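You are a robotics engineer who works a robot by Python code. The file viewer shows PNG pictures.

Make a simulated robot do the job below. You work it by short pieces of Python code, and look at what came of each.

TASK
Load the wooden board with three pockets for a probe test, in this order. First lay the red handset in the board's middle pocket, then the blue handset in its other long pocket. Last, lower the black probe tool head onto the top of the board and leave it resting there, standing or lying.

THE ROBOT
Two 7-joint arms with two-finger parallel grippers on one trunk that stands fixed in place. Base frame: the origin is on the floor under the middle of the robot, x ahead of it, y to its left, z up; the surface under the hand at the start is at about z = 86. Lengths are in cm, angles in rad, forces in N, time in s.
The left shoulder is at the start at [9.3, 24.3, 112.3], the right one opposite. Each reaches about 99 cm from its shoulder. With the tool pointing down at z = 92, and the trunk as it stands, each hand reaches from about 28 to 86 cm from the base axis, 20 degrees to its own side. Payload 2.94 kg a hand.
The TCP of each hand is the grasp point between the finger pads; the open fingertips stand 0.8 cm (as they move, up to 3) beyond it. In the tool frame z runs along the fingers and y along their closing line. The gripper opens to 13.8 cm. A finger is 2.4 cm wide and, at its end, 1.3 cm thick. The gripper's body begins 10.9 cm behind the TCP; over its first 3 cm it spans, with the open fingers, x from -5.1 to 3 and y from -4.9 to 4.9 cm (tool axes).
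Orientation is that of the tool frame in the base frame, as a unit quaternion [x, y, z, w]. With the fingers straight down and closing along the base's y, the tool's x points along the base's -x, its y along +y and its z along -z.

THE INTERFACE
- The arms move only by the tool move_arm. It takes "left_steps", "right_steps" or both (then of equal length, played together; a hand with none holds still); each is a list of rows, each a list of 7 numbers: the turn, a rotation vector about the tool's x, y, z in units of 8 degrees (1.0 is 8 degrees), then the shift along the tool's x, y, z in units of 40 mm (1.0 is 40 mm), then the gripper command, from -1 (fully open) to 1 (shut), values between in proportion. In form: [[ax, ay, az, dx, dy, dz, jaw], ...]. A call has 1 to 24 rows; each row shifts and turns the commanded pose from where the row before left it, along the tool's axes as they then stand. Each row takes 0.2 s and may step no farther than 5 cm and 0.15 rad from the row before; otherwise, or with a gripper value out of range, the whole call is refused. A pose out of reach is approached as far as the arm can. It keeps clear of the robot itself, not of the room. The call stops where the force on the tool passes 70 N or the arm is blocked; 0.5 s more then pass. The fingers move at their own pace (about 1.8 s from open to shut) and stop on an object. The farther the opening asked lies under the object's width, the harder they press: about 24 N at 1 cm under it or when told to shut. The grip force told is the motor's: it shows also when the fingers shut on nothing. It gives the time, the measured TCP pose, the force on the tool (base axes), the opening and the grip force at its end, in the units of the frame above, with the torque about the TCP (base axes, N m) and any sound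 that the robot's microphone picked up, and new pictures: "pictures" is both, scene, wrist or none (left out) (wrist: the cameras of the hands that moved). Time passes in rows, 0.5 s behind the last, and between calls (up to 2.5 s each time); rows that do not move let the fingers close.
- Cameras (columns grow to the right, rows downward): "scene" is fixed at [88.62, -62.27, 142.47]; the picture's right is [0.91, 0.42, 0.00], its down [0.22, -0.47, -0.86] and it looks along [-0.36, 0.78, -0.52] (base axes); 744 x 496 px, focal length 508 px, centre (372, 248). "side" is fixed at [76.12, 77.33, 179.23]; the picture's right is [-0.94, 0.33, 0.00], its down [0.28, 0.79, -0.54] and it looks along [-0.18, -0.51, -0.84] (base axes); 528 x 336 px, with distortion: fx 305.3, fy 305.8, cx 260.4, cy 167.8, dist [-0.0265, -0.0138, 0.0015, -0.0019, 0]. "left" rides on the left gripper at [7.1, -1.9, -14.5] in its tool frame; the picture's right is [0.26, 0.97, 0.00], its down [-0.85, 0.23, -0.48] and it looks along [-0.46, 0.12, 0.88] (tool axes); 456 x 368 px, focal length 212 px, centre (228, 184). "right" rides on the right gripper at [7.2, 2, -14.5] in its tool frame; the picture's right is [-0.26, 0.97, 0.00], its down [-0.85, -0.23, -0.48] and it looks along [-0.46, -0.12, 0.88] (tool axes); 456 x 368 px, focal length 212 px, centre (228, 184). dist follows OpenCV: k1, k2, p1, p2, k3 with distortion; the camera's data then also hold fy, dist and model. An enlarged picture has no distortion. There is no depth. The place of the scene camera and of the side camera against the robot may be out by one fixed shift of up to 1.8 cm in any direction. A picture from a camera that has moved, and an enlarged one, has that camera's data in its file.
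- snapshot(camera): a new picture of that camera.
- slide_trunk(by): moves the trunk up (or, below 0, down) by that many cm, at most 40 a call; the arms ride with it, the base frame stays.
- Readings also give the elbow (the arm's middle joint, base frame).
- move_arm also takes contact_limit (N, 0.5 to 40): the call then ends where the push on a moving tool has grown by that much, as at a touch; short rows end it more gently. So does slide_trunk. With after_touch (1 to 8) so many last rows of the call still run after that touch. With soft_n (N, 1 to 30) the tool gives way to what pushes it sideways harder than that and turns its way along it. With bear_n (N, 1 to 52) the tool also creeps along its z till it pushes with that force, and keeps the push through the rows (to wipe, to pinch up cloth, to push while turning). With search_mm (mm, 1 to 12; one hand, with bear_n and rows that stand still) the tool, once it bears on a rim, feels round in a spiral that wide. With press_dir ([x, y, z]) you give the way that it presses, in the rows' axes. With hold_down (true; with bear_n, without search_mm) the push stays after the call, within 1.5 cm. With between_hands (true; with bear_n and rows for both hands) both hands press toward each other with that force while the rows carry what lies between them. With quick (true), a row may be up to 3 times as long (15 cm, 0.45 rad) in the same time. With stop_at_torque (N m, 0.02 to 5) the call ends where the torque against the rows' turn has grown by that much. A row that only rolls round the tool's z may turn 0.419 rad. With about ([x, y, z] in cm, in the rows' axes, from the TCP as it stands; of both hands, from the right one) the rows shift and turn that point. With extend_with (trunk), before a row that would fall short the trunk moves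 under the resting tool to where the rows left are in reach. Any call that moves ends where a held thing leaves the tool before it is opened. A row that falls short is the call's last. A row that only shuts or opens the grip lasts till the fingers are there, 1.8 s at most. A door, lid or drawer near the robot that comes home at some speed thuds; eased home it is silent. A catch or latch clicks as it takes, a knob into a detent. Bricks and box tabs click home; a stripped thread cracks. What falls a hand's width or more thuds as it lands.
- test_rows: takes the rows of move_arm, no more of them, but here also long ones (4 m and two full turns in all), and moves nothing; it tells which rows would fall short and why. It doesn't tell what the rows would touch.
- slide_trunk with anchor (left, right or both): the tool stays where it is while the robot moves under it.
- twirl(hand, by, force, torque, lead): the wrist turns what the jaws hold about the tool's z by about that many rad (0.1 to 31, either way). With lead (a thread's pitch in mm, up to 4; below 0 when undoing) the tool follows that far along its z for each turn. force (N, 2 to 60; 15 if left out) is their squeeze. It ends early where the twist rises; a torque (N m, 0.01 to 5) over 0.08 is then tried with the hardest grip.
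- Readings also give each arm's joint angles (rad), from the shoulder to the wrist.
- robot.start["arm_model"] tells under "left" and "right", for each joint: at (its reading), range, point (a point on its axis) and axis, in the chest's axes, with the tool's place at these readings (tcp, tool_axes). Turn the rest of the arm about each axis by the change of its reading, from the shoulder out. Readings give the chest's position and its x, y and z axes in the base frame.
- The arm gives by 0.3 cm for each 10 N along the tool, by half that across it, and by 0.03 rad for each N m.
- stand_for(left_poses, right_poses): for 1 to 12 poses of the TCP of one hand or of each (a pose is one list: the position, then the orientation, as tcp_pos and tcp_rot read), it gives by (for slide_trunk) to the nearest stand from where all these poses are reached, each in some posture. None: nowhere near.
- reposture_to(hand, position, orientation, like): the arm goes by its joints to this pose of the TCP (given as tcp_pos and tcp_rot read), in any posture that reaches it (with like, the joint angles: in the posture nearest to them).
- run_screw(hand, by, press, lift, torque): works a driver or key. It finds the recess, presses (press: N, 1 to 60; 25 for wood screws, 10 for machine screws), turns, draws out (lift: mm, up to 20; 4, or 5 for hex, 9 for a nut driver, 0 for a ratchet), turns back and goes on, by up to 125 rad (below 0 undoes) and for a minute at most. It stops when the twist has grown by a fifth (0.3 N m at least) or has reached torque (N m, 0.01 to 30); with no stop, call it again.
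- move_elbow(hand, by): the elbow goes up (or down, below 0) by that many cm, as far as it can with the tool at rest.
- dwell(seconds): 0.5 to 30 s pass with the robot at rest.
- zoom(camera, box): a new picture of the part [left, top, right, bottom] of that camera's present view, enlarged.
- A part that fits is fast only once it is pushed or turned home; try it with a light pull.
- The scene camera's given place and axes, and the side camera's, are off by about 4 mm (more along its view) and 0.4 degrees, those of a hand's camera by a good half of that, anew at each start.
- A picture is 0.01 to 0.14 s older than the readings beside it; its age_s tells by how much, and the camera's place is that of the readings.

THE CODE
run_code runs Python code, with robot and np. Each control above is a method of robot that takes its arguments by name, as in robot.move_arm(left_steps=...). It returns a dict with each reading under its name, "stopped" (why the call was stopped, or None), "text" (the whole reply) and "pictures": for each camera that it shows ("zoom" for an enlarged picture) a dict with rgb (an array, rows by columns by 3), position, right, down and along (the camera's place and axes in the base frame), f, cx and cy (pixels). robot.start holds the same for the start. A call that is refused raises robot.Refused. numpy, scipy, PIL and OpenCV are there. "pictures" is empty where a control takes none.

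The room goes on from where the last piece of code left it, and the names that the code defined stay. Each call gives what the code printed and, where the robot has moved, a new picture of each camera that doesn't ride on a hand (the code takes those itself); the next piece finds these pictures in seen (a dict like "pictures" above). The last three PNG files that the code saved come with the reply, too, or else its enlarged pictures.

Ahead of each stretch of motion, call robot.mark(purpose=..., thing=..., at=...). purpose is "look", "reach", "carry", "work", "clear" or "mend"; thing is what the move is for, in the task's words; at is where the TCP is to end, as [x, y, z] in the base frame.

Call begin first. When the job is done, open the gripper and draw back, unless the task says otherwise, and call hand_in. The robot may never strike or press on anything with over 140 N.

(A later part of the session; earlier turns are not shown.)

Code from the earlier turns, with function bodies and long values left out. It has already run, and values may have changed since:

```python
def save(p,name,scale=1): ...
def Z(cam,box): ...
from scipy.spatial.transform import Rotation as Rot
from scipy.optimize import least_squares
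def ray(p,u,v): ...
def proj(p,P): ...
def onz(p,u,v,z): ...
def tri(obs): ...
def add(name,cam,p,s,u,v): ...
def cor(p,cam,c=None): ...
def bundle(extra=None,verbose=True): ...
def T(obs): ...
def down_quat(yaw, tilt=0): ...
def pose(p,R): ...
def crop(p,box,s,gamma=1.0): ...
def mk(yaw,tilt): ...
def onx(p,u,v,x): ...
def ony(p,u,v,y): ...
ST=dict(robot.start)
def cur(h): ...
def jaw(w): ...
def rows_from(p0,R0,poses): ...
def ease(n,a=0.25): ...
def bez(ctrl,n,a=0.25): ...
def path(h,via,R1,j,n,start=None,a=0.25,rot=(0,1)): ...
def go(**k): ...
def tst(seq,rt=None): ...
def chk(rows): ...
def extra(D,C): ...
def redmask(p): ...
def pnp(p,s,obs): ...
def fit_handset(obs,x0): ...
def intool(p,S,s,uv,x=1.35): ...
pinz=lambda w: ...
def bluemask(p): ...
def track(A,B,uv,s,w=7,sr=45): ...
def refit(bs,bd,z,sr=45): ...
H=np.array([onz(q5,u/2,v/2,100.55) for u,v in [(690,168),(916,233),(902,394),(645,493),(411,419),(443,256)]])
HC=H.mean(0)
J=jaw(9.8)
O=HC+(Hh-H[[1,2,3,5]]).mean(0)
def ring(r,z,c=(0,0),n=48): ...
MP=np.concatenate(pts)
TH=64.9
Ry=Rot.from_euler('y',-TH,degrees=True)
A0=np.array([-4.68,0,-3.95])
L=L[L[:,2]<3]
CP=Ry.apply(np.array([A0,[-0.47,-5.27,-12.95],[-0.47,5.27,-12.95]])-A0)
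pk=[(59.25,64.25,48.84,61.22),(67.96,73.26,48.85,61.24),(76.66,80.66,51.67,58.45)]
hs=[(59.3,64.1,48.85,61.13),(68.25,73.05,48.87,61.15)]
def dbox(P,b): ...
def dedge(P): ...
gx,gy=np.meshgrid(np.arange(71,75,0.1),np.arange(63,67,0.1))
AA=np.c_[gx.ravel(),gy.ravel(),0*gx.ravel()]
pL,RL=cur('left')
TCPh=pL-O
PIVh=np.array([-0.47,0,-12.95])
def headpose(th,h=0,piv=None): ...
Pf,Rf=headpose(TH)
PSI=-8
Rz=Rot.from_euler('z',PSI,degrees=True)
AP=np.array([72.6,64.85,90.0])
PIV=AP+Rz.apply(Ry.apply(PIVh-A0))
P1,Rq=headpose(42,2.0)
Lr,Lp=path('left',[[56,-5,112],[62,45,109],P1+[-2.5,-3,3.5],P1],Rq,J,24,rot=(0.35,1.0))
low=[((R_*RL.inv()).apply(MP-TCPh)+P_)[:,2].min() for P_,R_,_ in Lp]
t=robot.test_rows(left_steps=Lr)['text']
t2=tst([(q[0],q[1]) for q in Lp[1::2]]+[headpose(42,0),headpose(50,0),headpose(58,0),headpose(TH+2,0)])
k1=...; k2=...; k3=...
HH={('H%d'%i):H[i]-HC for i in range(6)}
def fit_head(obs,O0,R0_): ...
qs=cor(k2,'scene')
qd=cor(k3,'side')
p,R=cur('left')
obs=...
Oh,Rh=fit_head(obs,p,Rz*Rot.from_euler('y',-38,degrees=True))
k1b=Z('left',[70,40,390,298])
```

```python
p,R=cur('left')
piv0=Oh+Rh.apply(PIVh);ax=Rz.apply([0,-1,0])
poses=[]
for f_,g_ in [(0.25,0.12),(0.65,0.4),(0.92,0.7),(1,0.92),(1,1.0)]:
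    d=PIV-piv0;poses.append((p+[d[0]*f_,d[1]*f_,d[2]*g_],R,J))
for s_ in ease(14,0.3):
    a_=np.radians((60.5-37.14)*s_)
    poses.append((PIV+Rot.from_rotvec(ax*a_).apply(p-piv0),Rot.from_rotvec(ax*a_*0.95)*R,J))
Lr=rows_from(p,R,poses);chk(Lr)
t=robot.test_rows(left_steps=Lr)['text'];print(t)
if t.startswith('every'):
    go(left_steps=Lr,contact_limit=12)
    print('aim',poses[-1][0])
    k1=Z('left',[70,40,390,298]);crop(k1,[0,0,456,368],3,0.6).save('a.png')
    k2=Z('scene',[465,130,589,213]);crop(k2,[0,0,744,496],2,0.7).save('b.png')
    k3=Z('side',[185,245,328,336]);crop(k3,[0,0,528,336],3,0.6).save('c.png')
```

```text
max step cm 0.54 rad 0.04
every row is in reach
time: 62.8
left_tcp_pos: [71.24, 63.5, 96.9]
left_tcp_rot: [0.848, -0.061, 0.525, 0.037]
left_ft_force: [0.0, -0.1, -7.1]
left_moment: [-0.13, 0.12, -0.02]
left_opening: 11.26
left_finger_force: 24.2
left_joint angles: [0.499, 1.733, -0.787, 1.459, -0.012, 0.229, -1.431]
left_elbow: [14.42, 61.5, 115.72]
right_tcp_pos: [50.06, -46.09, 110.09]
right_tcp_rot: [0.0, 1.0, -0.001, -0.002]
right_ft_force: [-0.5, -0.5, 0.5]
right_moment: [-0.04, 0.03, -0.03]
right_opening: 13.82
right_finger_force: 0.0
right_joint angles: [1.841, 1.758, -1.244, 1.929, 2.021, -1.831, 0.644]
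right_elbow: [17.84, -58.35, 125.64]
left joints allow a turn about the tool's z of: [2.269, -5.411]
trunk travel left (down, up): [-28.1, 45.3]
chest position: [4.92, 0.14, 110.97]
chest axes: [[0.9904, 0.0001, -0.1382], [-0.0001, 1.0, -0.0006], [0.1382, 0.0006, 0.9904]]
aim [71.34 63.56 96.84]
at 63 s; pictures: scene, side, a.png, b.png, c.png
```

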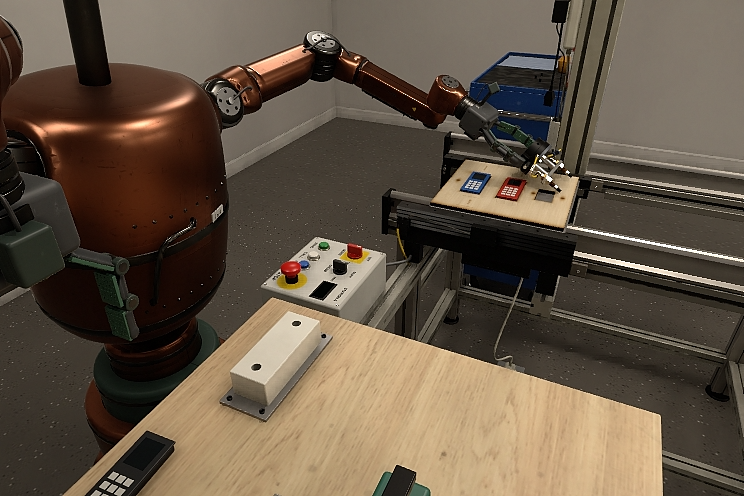

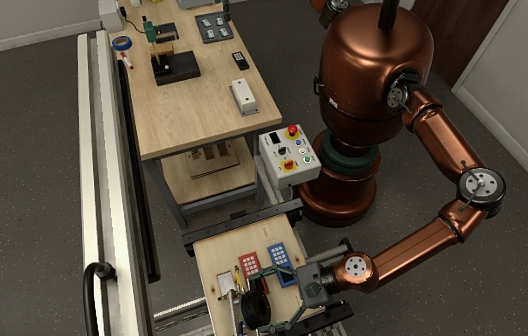

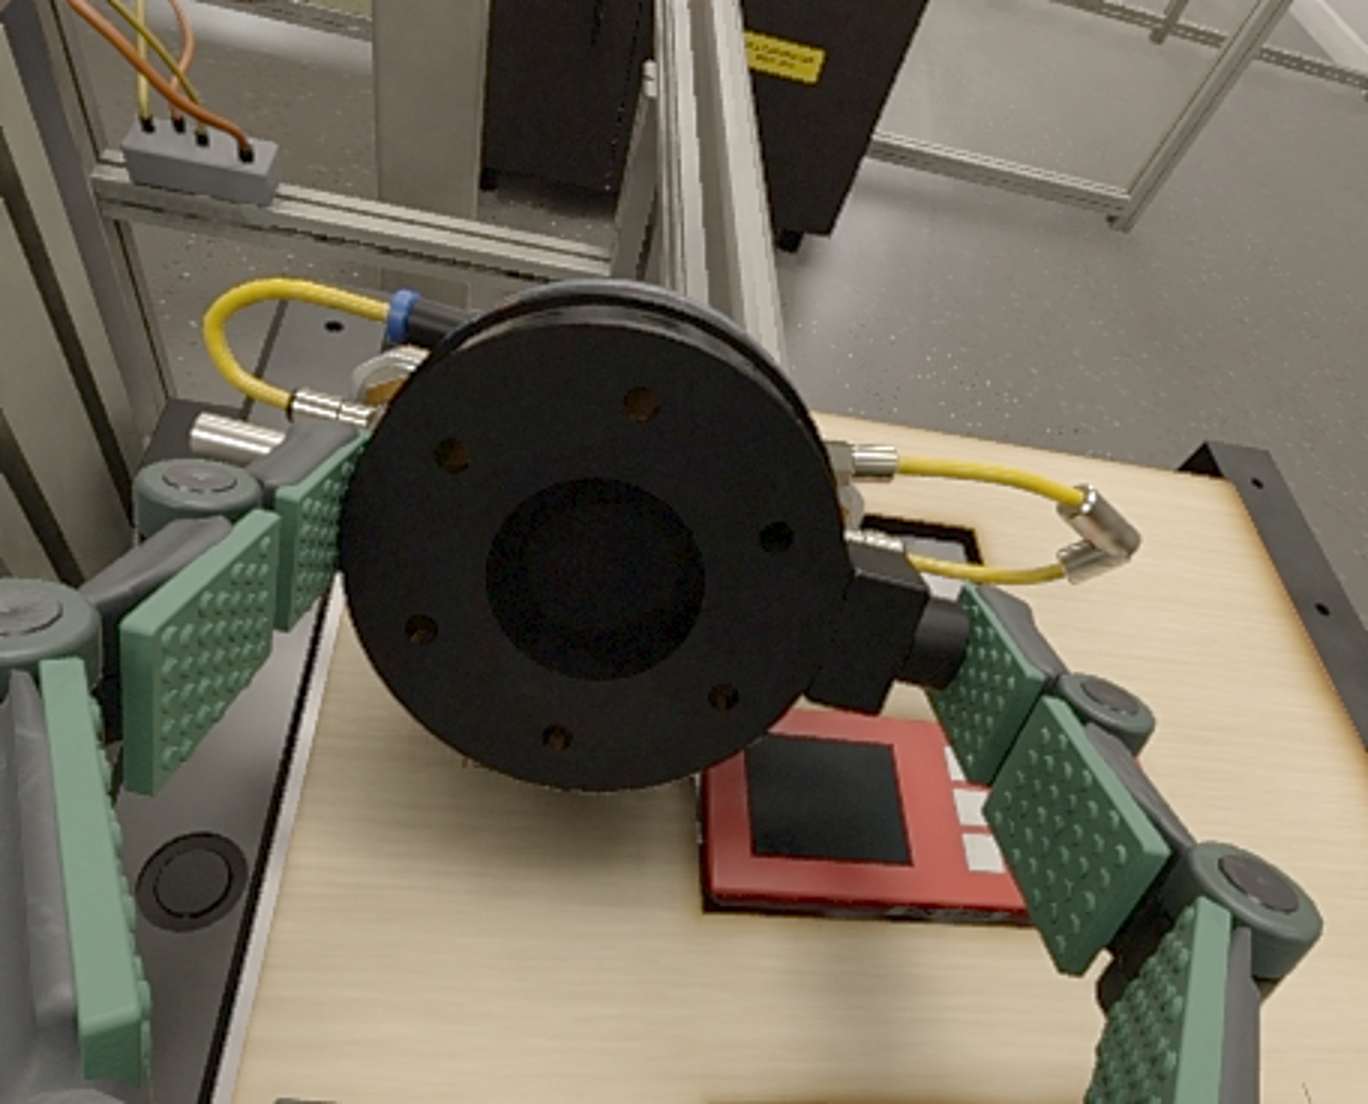

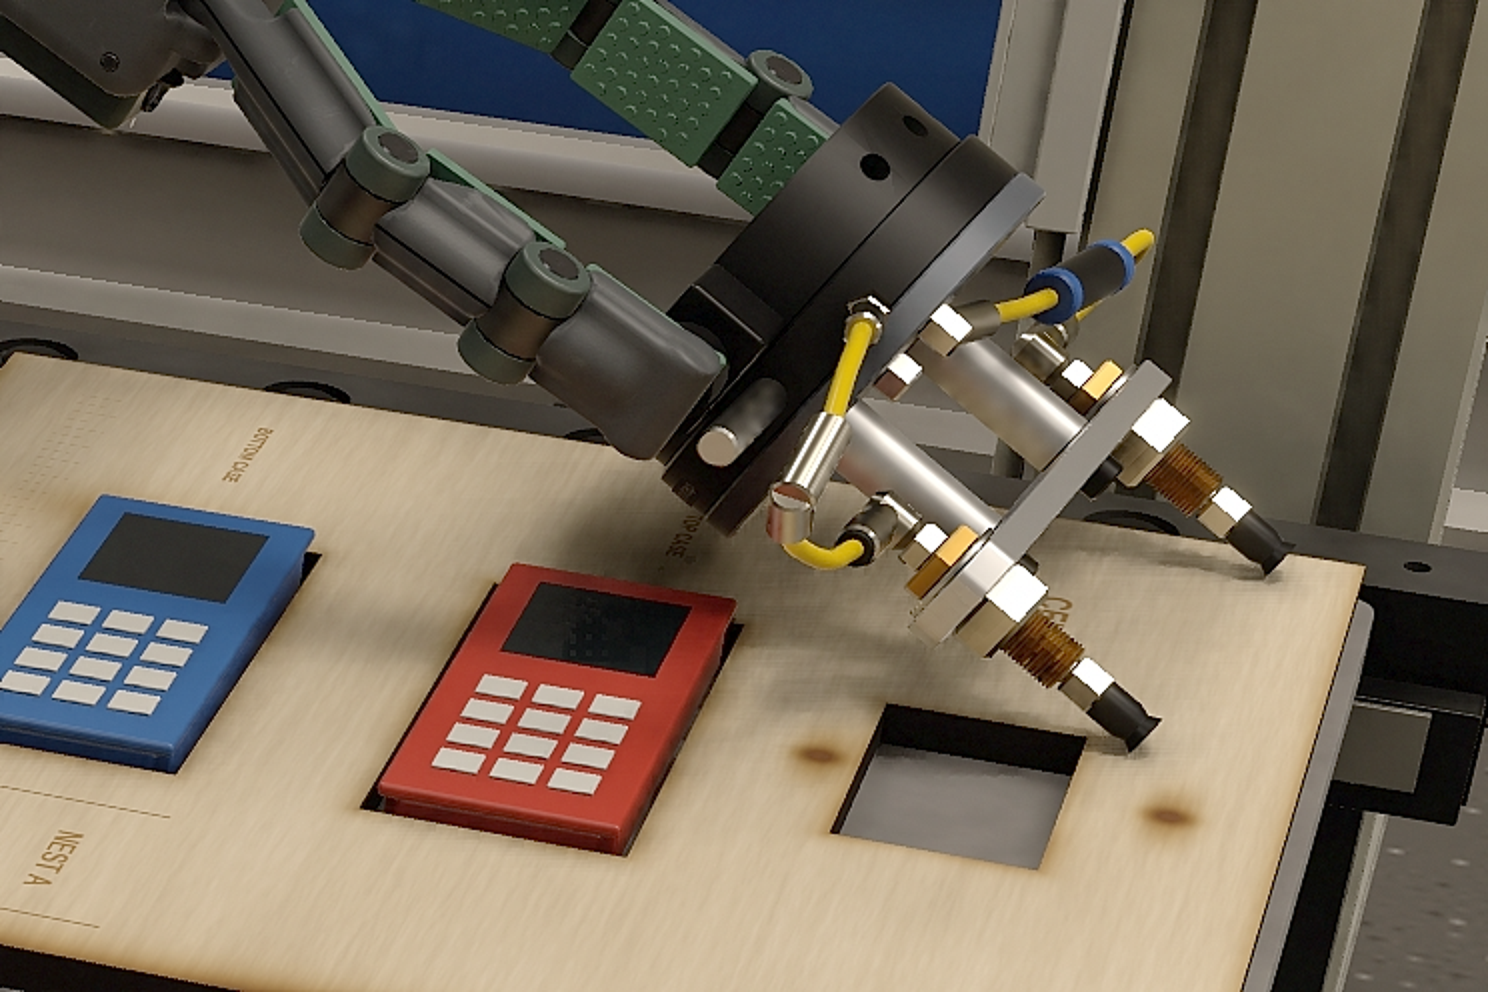

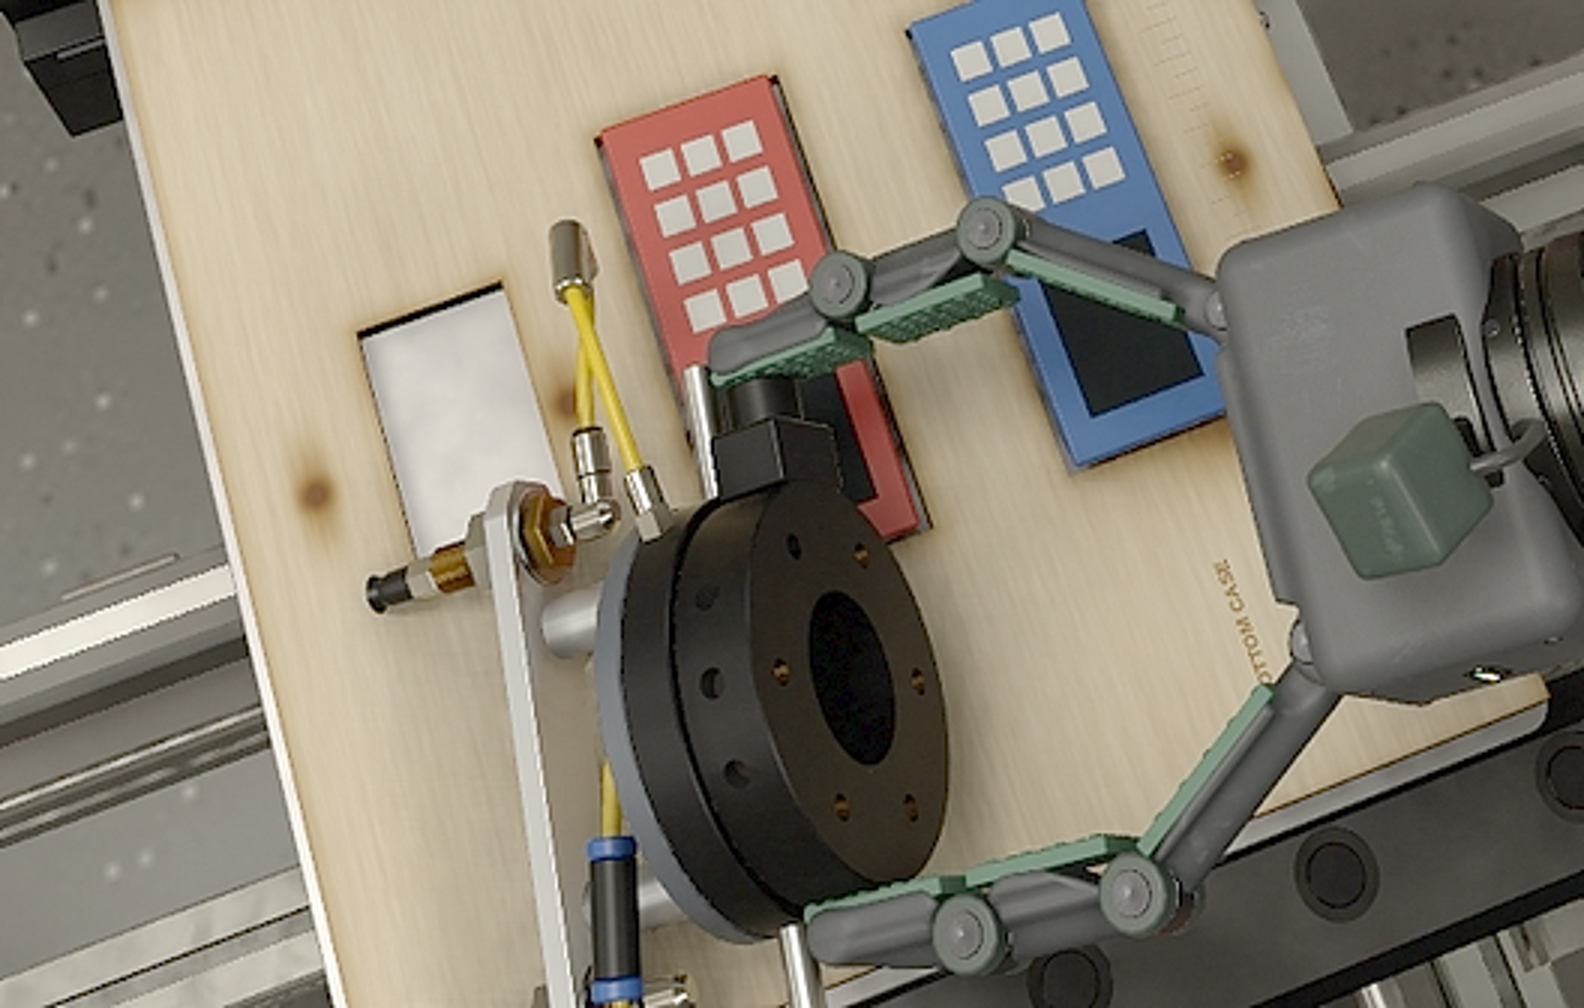

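```python
qs=cor(k2,'scene');qd=cor(k3,'side');p,R=cur('left')
obs=[('H0',qd,3,(910,808)),('H1',qd,3,(841,808)),('H2',qd,3,(781,671)),('H3',qd,3,(794,545)),('H4',qd,3,(861,555)),('H5',qd,3,(919,681)),('t-',qd,3,(373,595)),
     ('t-',qs,2,(1146,736)),('t+',qs,2,(1280,561)),('p-',qs,2,(715,447))]
Oh,Rh=fit_head(obs,p,Rz*Rot.from_euler('y',-60,degrees=True))
th0=-Rh.as_euler('ZXY',degrees=True)[2];piv0=Oh+Rh.apply(PIVh);print(piv0,PIV)
if np.linalg.norm(piv0-PIV)<0.35:
    poses=[]
    for s_ in [0.12,0.28,0.42,0.54,0.64,0.72,0.79,0.85,0.9,0.95,1.0]:
        a_=np.radians((TH+1.3-th0)*s_)
        poses.append((piv0+Rot.from_rotvec(ax*a_).apply(p-piv0),Rot.from_rotvec(ax*a_*0.6)*R,J))
    Lr=rows_from(p,R,poses);chk(Lr)
    t=robot.test_rows(left_steps=Lr)['text'];print(t)
    if t.startswith('every'):
        go(left_steps=Lr+[[0,0,0,0,0,0,J]]*2,contact_limit=7)
        k2=Z('scene',[465,130,589,213]);crop(k2,[0,0,744,496],2,0.6).save('b.png')
        k3=Z('side',[185,245,328,336]);crop(k3,[0,0,528,336],3,0.6).save('c.png')
        k1=Z('left',[70,40,390,298]);crop(k1,[0,0,456,368],3,0.6).save('a.png')
```

```text
head [71.44 64.86 96.94] yaw,roll,tilt [ -7.72   0.29 -59.48] rms 0.5474875179998104
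  tip- [81.55 58.21 89.93]
  tip+ [82.97 68.65 89.98]
  rim [72.46 64.75 90.9 ]
[82.26 63.43 89.96] [82.44 63.47 89.99]
max step cm 0.24 rad 0.011
every row is in reach
time: 65.6
left_tcp_pos: [70.54, 63.56, 95.71]
left_tcp_rot: [0.827, -0.061, 0.558, 0.037]
left_ft_force: [1.3, 2.6, 0.3]
left_mean force: [1.65, 1.22, -1.12]
left_moment: [0.02, 0.03, -0.01]
left_opening: 11.26
left_finger_force: 24.1
left_joint angles: [0.215, 1.641, -0.459, 1.491, 0.061, 0.182, -1.606]
left_elbow: [12.52, 62.15, 111.83]
right_tcp_pos: [49.86, -46.16, 110.16]
right_tcp_rot: [0.0, 1.0, 0.0, -0.002]
right_ft_force: [0.0, 0.9, -0.5]
right_mean force: [-0.14, -0.03, 0.08]
right_moment: [-0.01, 0.01, 0.01]
right_opening: 13.82
right_finger_force: 0.1
right_joint angles: [1.841, 1.758, -1.244, 1.929, 2.021, -1.829, 0.644]
right_elbow: [18.01, -58.27, 125.54]
left joints allow a turn about the tool's z of: [2.094, -5.76]
trunk travel left (down, up): [-28.1, 45.3]
chest position: [4.97, -0.01, 111.05]
chest axes: [[0.9905, 0.0, -0.1377], [0.0, 1.0, -0.0002], [0.1377, 0.0002, 0.9905]]
at 66 s; pictures: scene, side, b.png, c.png, a.png
```

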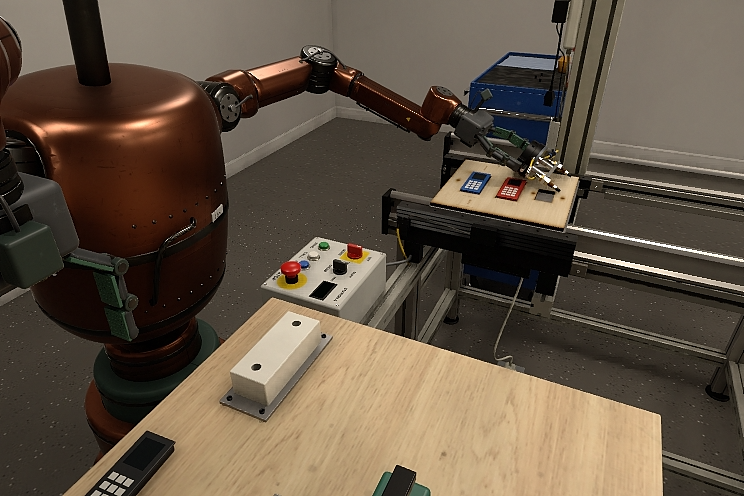

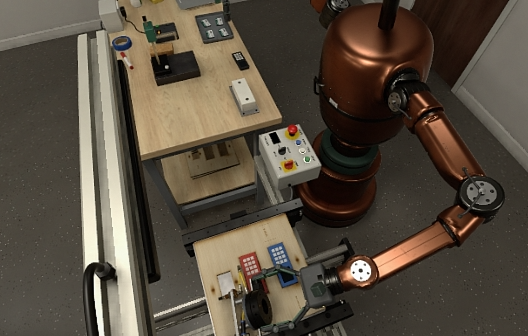

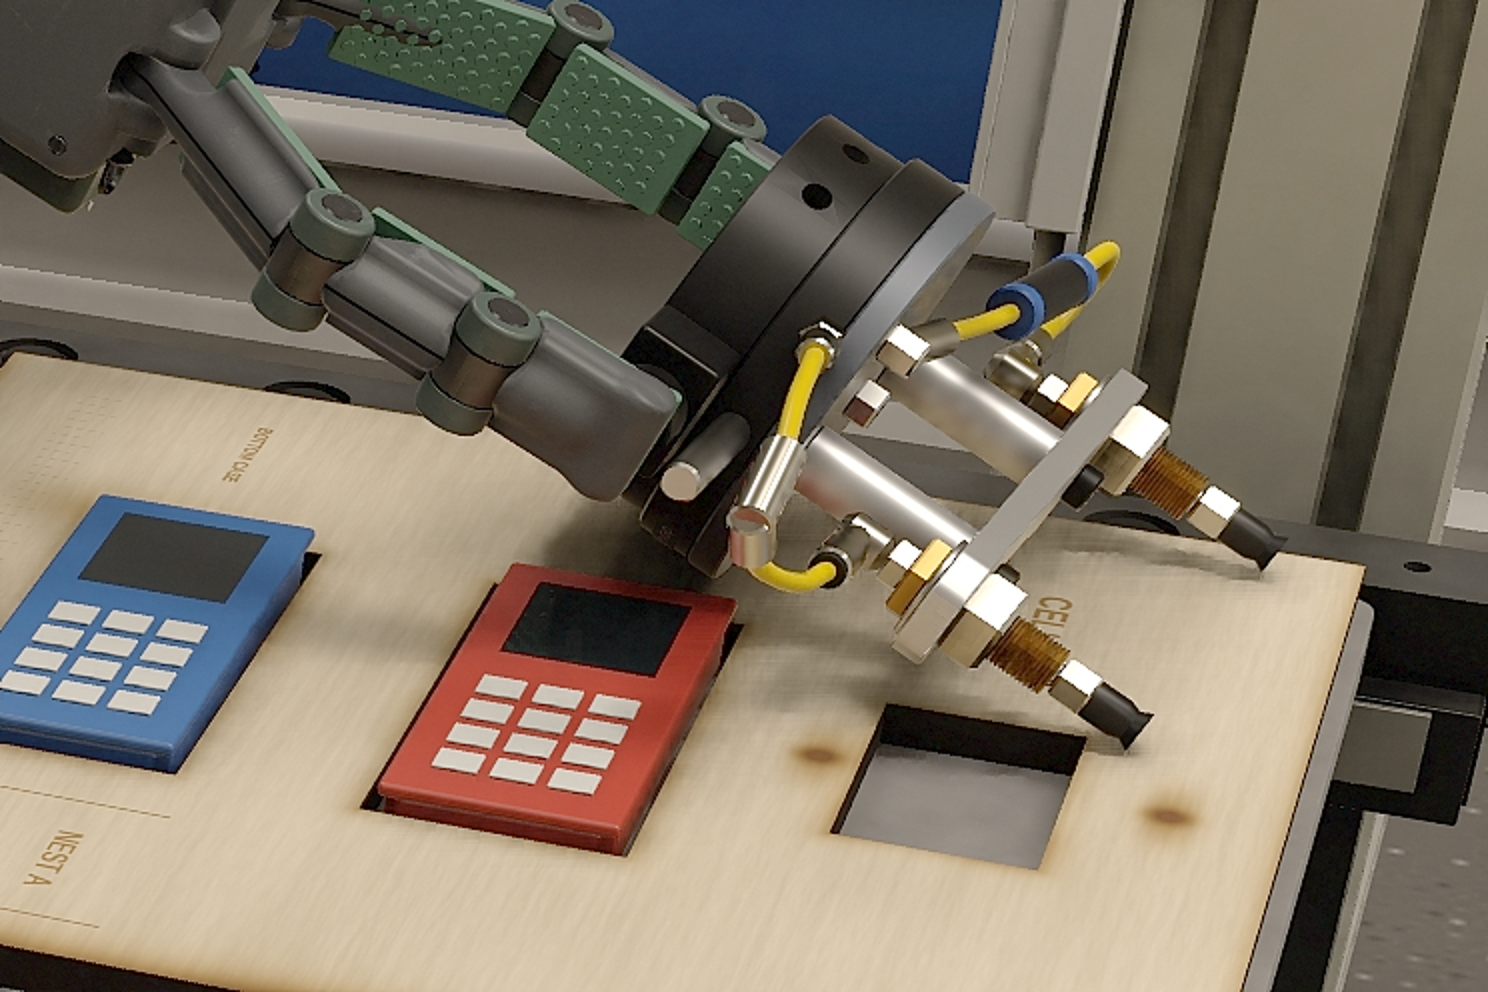

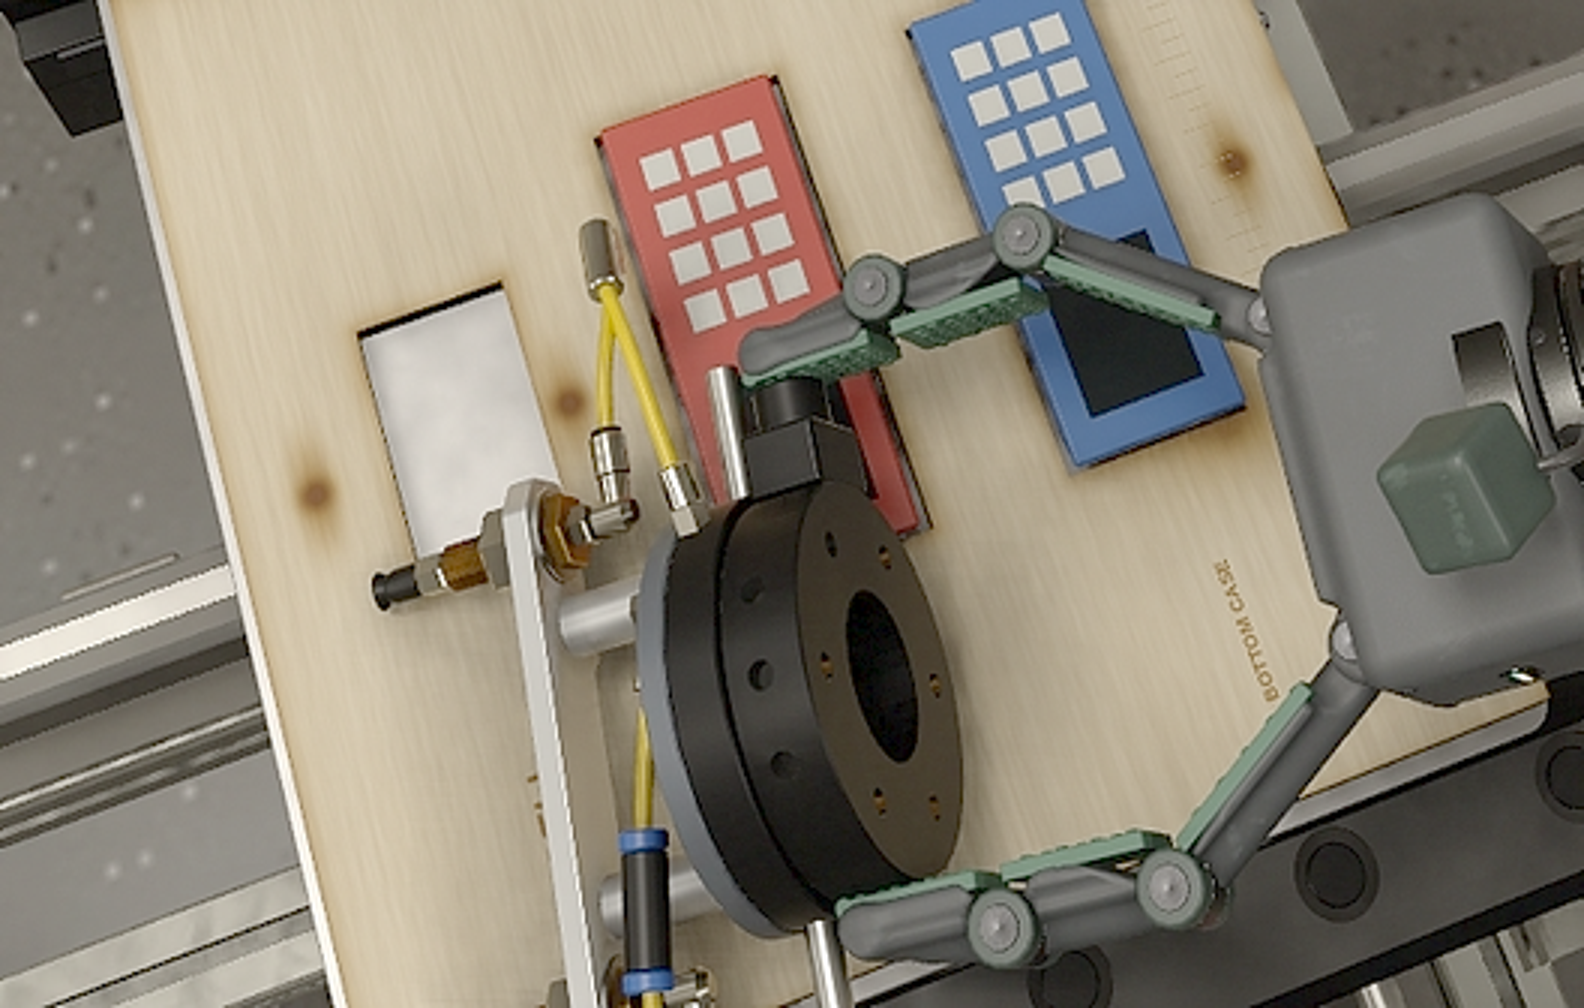

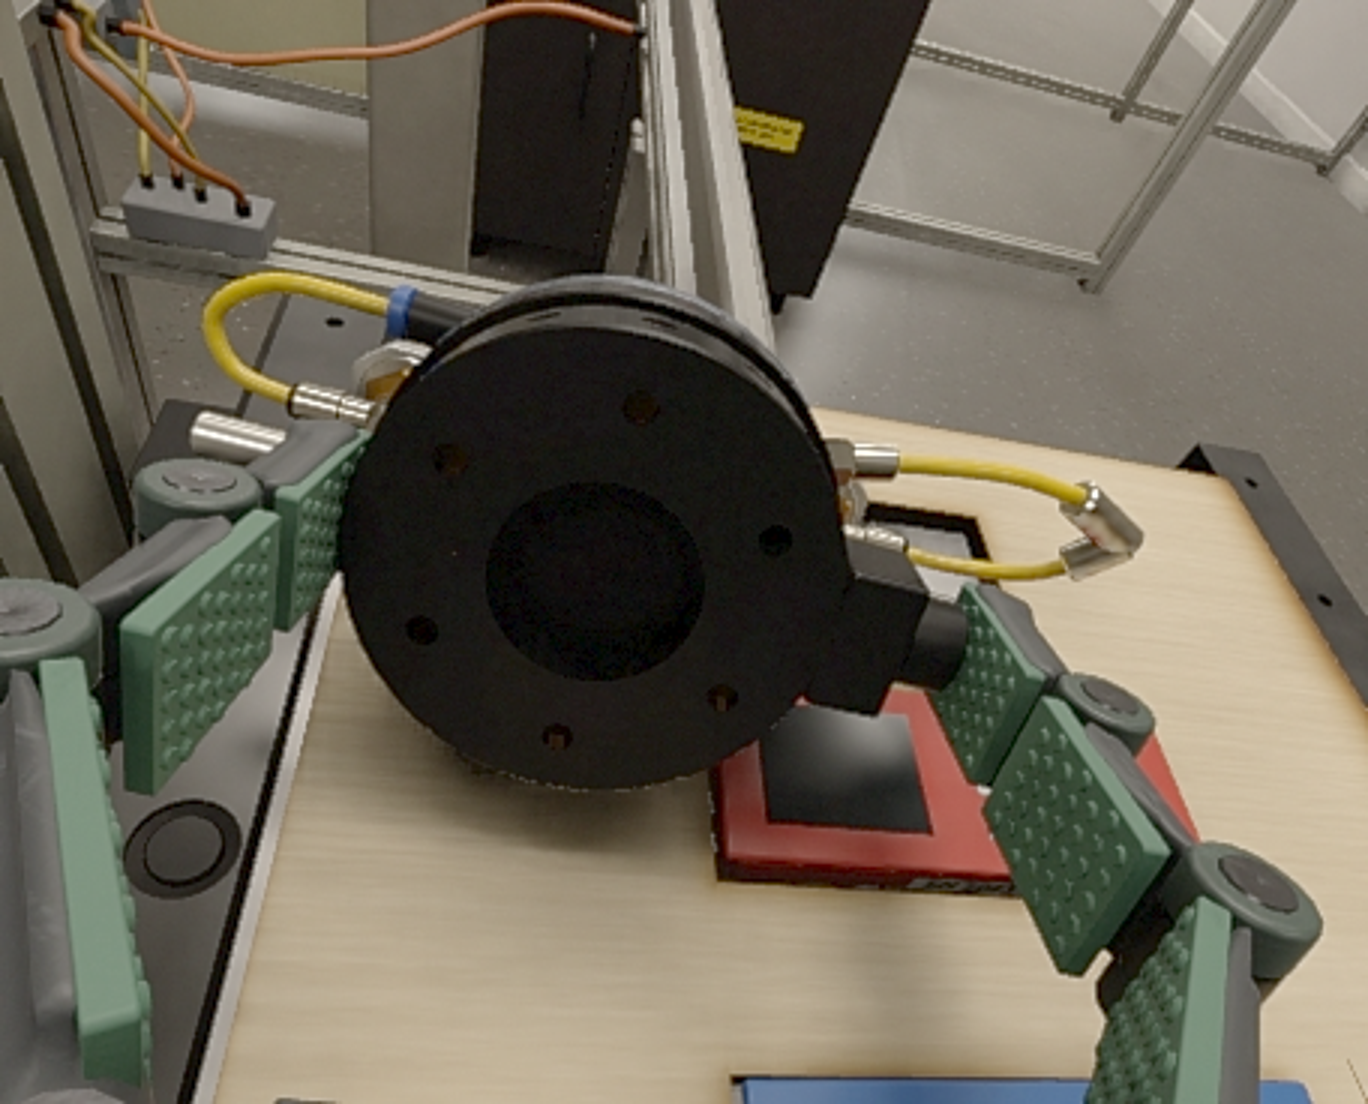

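```python
p,R=cur('left')
obs=[('H0',qd,3,(935,808)),('H1',qd,3,(880,801)),('H2',qd,3,(826,664)),('H3',qd,3,(831,543)),('H4',qd,3,(884,556)),('H5',qd,3,(935,685)),('t-',qd,3,(379,592)),
     ('t-',qs,2,(1139,733)),('t+',qs,2,(1273,556)),('p-',qs,2,(680,481))]
Oh,Rh=fit_head(obs,p,Rz*Rot.from_euler('y',-65,degrees=True))
END=np.array([55,60,108.0])
robot.mark(purpose='clear',thing='black probe tool head',at=list(END))
go(left_steps=[[0,0,0,0,0,0,jaw(11.6)],[0,0,0,0,0,0,jaw(12.8)]])
m2=Z('scene',[465,130,589,213]);crop(m2,[0,0,744,496],2,0.6).save('b.png')
m3=Z('side',[185,245,328,336]);crop(m3,[0,0,528,336],3,0.6).save('c.png')
o2=[(k,q,s,track(k2 if s==2 else k3,m2 if s==2 else m3,uv,s,sr=10)) for k,q,s,uv in obs]
fit_head(o2,Oh,Rh)
```

```text
head [70.7  64.91 95.87] yaw,roll,tilt [ -7.6    0.49 -65.11] rms 0.528216262587804
  tip- [81.46 58.21 89.95]
  tip+ [82.85 68.66 90.04]
  rim [72.31 64.75 89.97]
time: 67.1
left_tcp_pos: [70.5, 63.55, 95.71]
left_tcp_rot: [0.828, -0.06, 0.556, 0.038]
left_ft_force: [-0.2, -0.2, 0.7]
left_mean force: [0.34, 0.31, -0.09]
left_moment: [-0.01, -0.01, -0.03]
left_opening: 12.75
left_finger_force: 0.1
left_joint angles: [0.218, 1.644, -0.464, 1.491, 0.061, 0.182, -1.6]
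left_elbow: [12.63, 62.13, 112.34]
right_tcp_pos: [49.86, -46.15, 110.17]
right_tcp_rot: [0.0, 1.0, 0.0, -0.001]
right_ft_force: [1.0, 0.3, -0.3]
right_mean force: [0.05, -0.07, -0.06]
right_moment: [0.02, 0.0, 0.01]
right_opening: 13.82
right_finger_force: 0.0
right_joint angles: [1.841, 1.758, -1.244, 1.929, 2.021, -1.831, 0.644]
right_elbow: [17.77, -58.35, 125.62]
left joints allow a turn about the tool's z of: [2.094, -5.934]
trunk travel left (down, up): [-28.1, 45.3]
chest position: [4.95, -0.02, 111.05]
chest axes: [[0.9905, 0.0, -0.1376], [0.0, 1.0, -0.0001], [0.1376, 0.0001, 0.9905]]
head [70.74 64.95 95.9 ] yaw,roll,tilt [ -7.56   0.27 -65.03] rms 0.40897263674501394
  tip- [81.49 58.23 89.98]
  tip+ [82.88 68.68 90.03]
  rim [72.34 64.77 89.99]
at 67 s; pictures: scene, side, b.png, c.png
```

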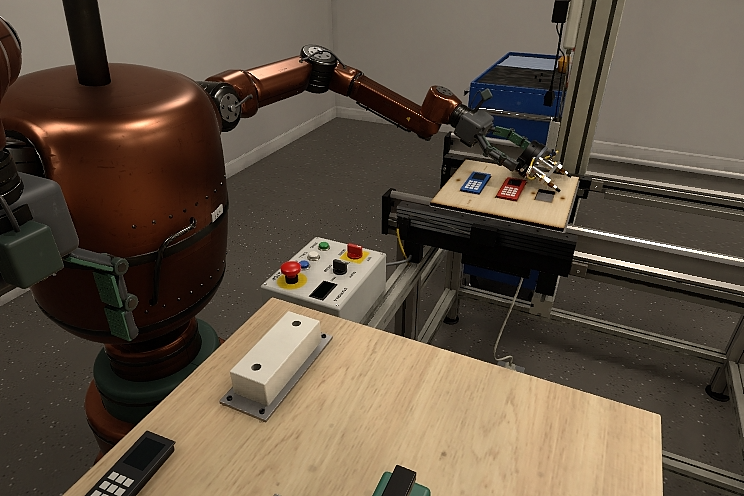

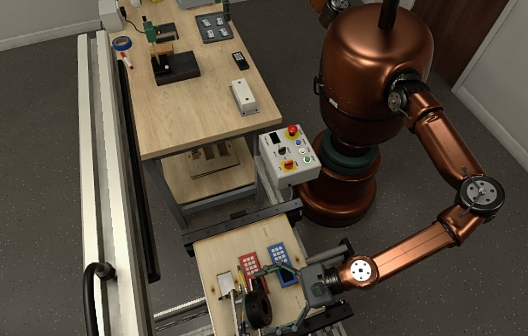

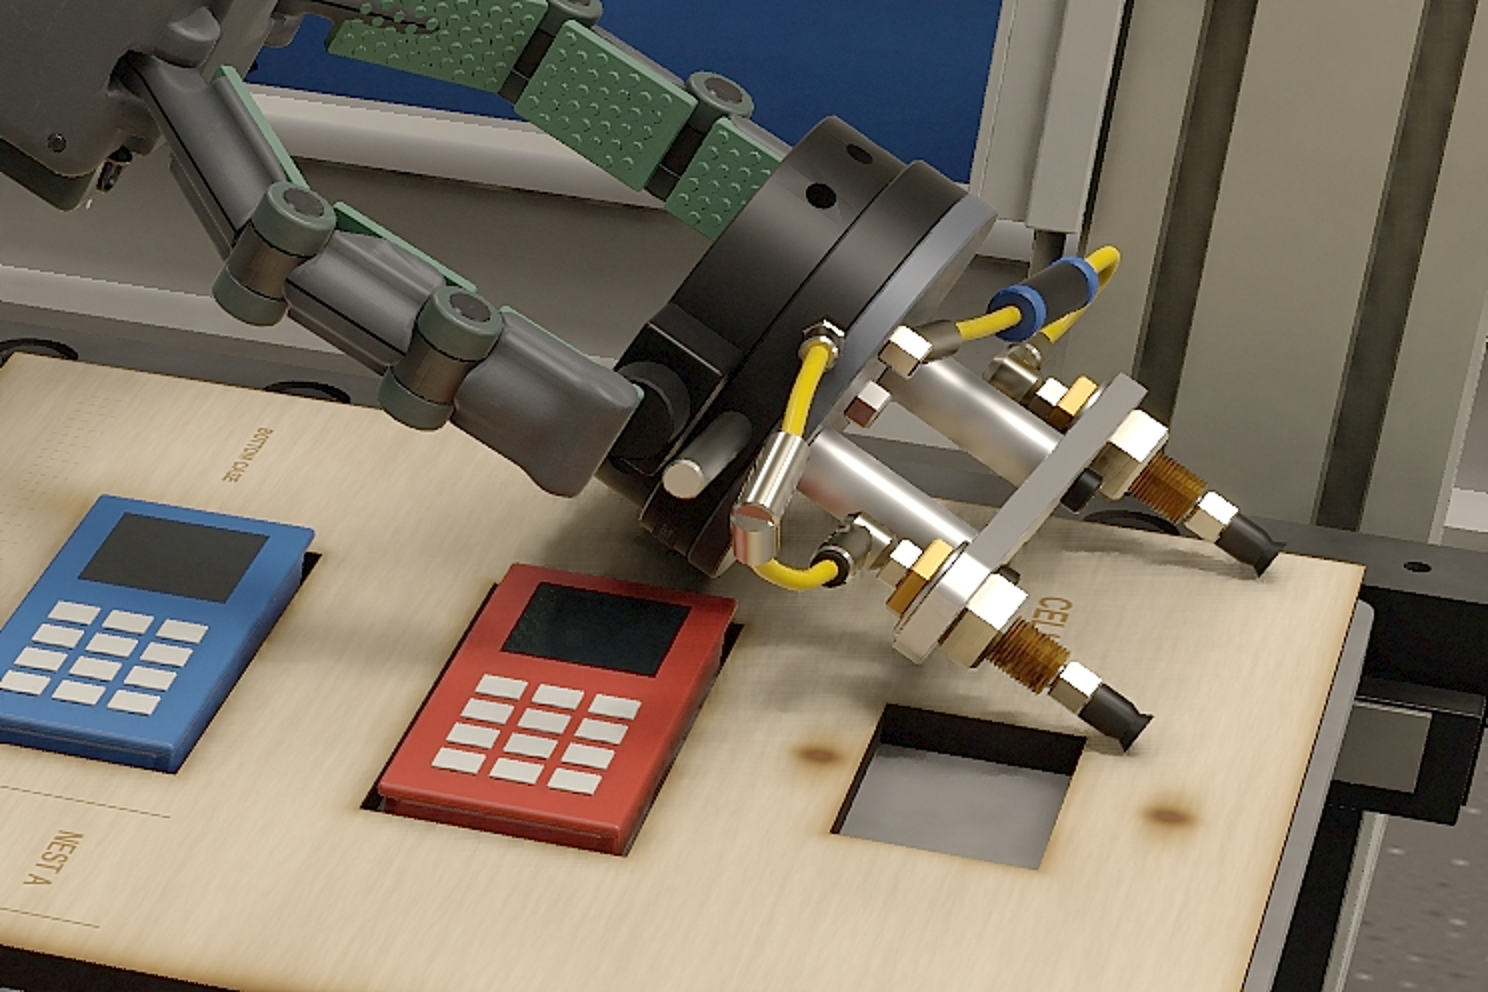

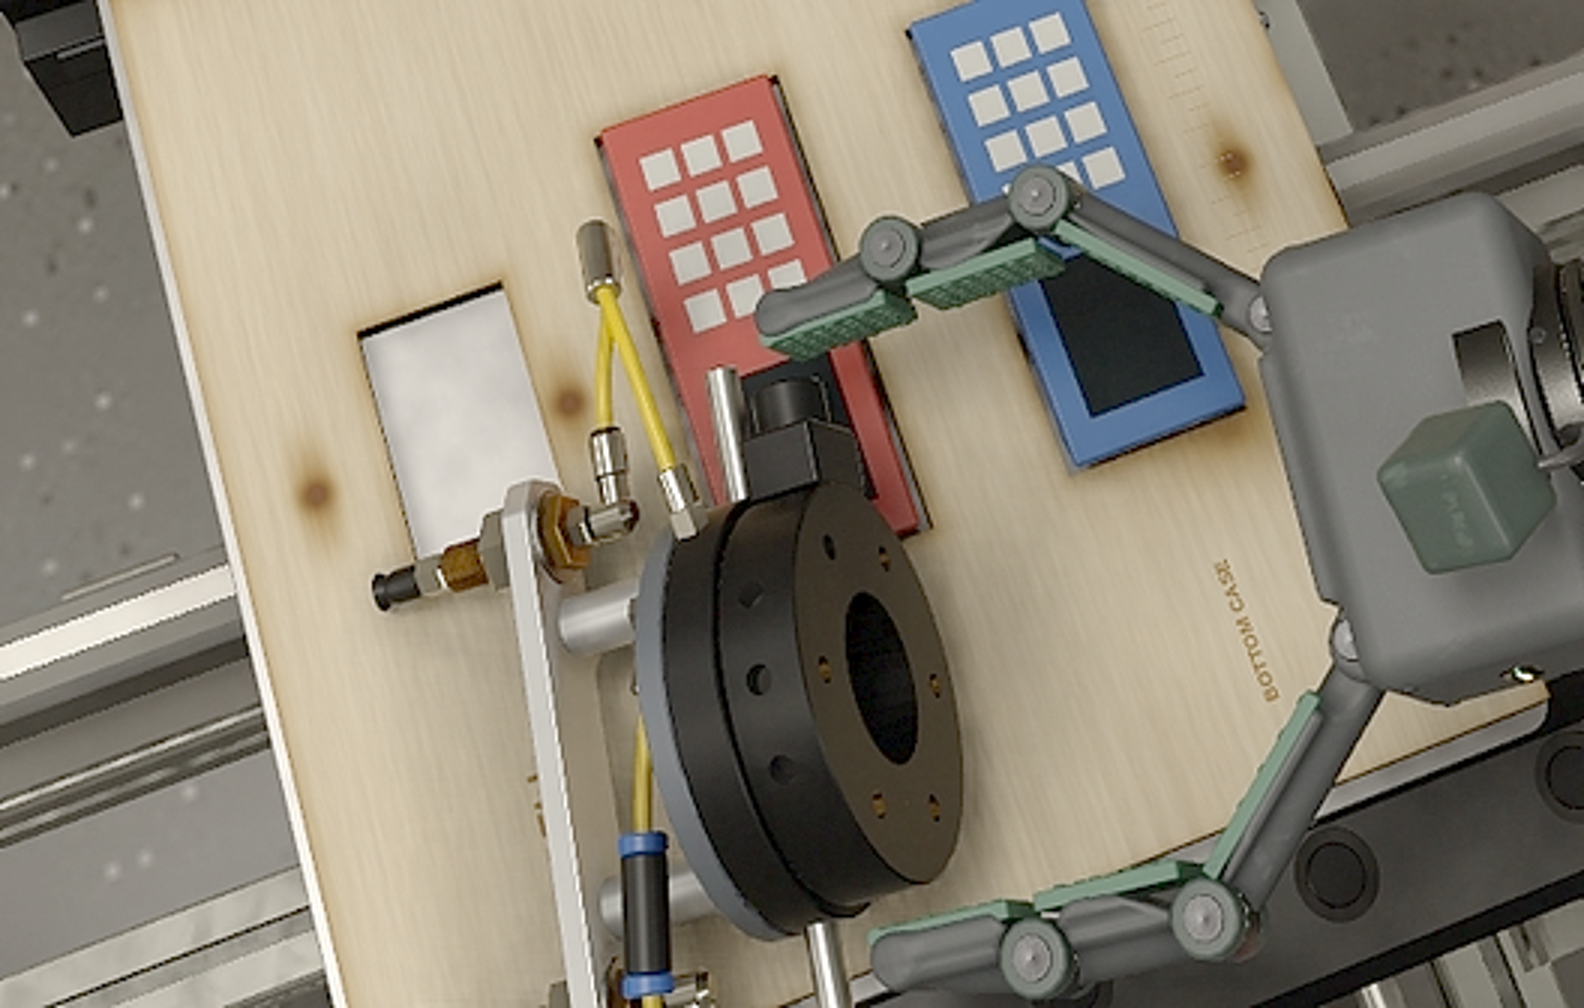

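```python
p,R=cur('left');zt=R.apply([0,0,1])
Lr,Lp=path('left',[p-8*zt,END],Rz*Rot.from_euler('y',-48,degrees=True)*RL,-1,12,a=0.4,rot=(0.12,1));chk(Lr)
t=robot.test_rows(left_steps=Lr)['text'];print(t)
if t.startswith('every'):
    go(left_steps=Lr)
    n2=Z('scene',[465,130,589,213]);n3=Z('side',[185,245,328,336])
    o3=[(k,q,s,track(m2 if s==2 else m3,n2 if s==2 else n3,uv,s,sr=10)) for k,q,s,uv in o2]
    fit_head(o3,Oh,Rh)
    crop(Z('scene',[425,125,595,238]),[0,0,744,496],2,0.75).save('a.png')
    crop(Z('side',[175,210,345,336]),[0,0,528,336],3,0.75).save('b.png')
    crop(Z('left',[90,0,350,210]),[0,0,456,368],3,0.6).save('c.png')
```

```text
max step cm 2.84 rad 0.055
every row is in reach
time: 70.4
left_tcp_pos: [54.93, 60.13, 107.82]
left_tcp_rot: [0.909, -0.064, 0.409, 0.033]
left_ft_force: [-0.5, -1.1, 0.7]
left_moment: [-0.03, 0.05, 0.02]
left_opening: 13.76
left_finger_force: 0.0
left_joint angles: [-0.77, 1.597, 1.049, 1.592, -1.18, 0.937, -0.337]
left_elbow: [2.12, 61.6, 116.66]
right_tcp_pos: [49.84, -46.17, 110.17]
right_tcp_rot: [0.0, 1.0, 0.0, -0.001]
right_ft_force: [-0.2, 0.6, 0.8]
right_moment: [-0.01, 0.02, 0.01]
right_opening: 13.82
right_finger_force: 0.0
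right_joint angles: [1.841, 1.758, -1.244, 1.929, 2.021, -1.829, 0.644]
right_elbow: [17.69, -58.14, 125.68]
left joints allow a turn about the tool's z of: [2.618, -3.316]
trunk travel left (down, up): [-28.1, 45.3]
chest position: [4.94, -0.02, 111.09]
chest axes: [[0.9905, 0.0, -0.1372], [0.0, 1.0, -0.0001], [0.1372, 0.0001, 0.9905]]
head [70.74 64.95 95.9 ] yaw,roll,tilt [ -7.57   0.29 -65.03] rms 0.4568235412464513
  tip- [81.49 58.24 89.98]
  tip+ [82.88 68.68 90.03]
  rim [72.34 64.77 89.99]
at 70 s; pictures: scene, side, a.png, b.png, c.png
```

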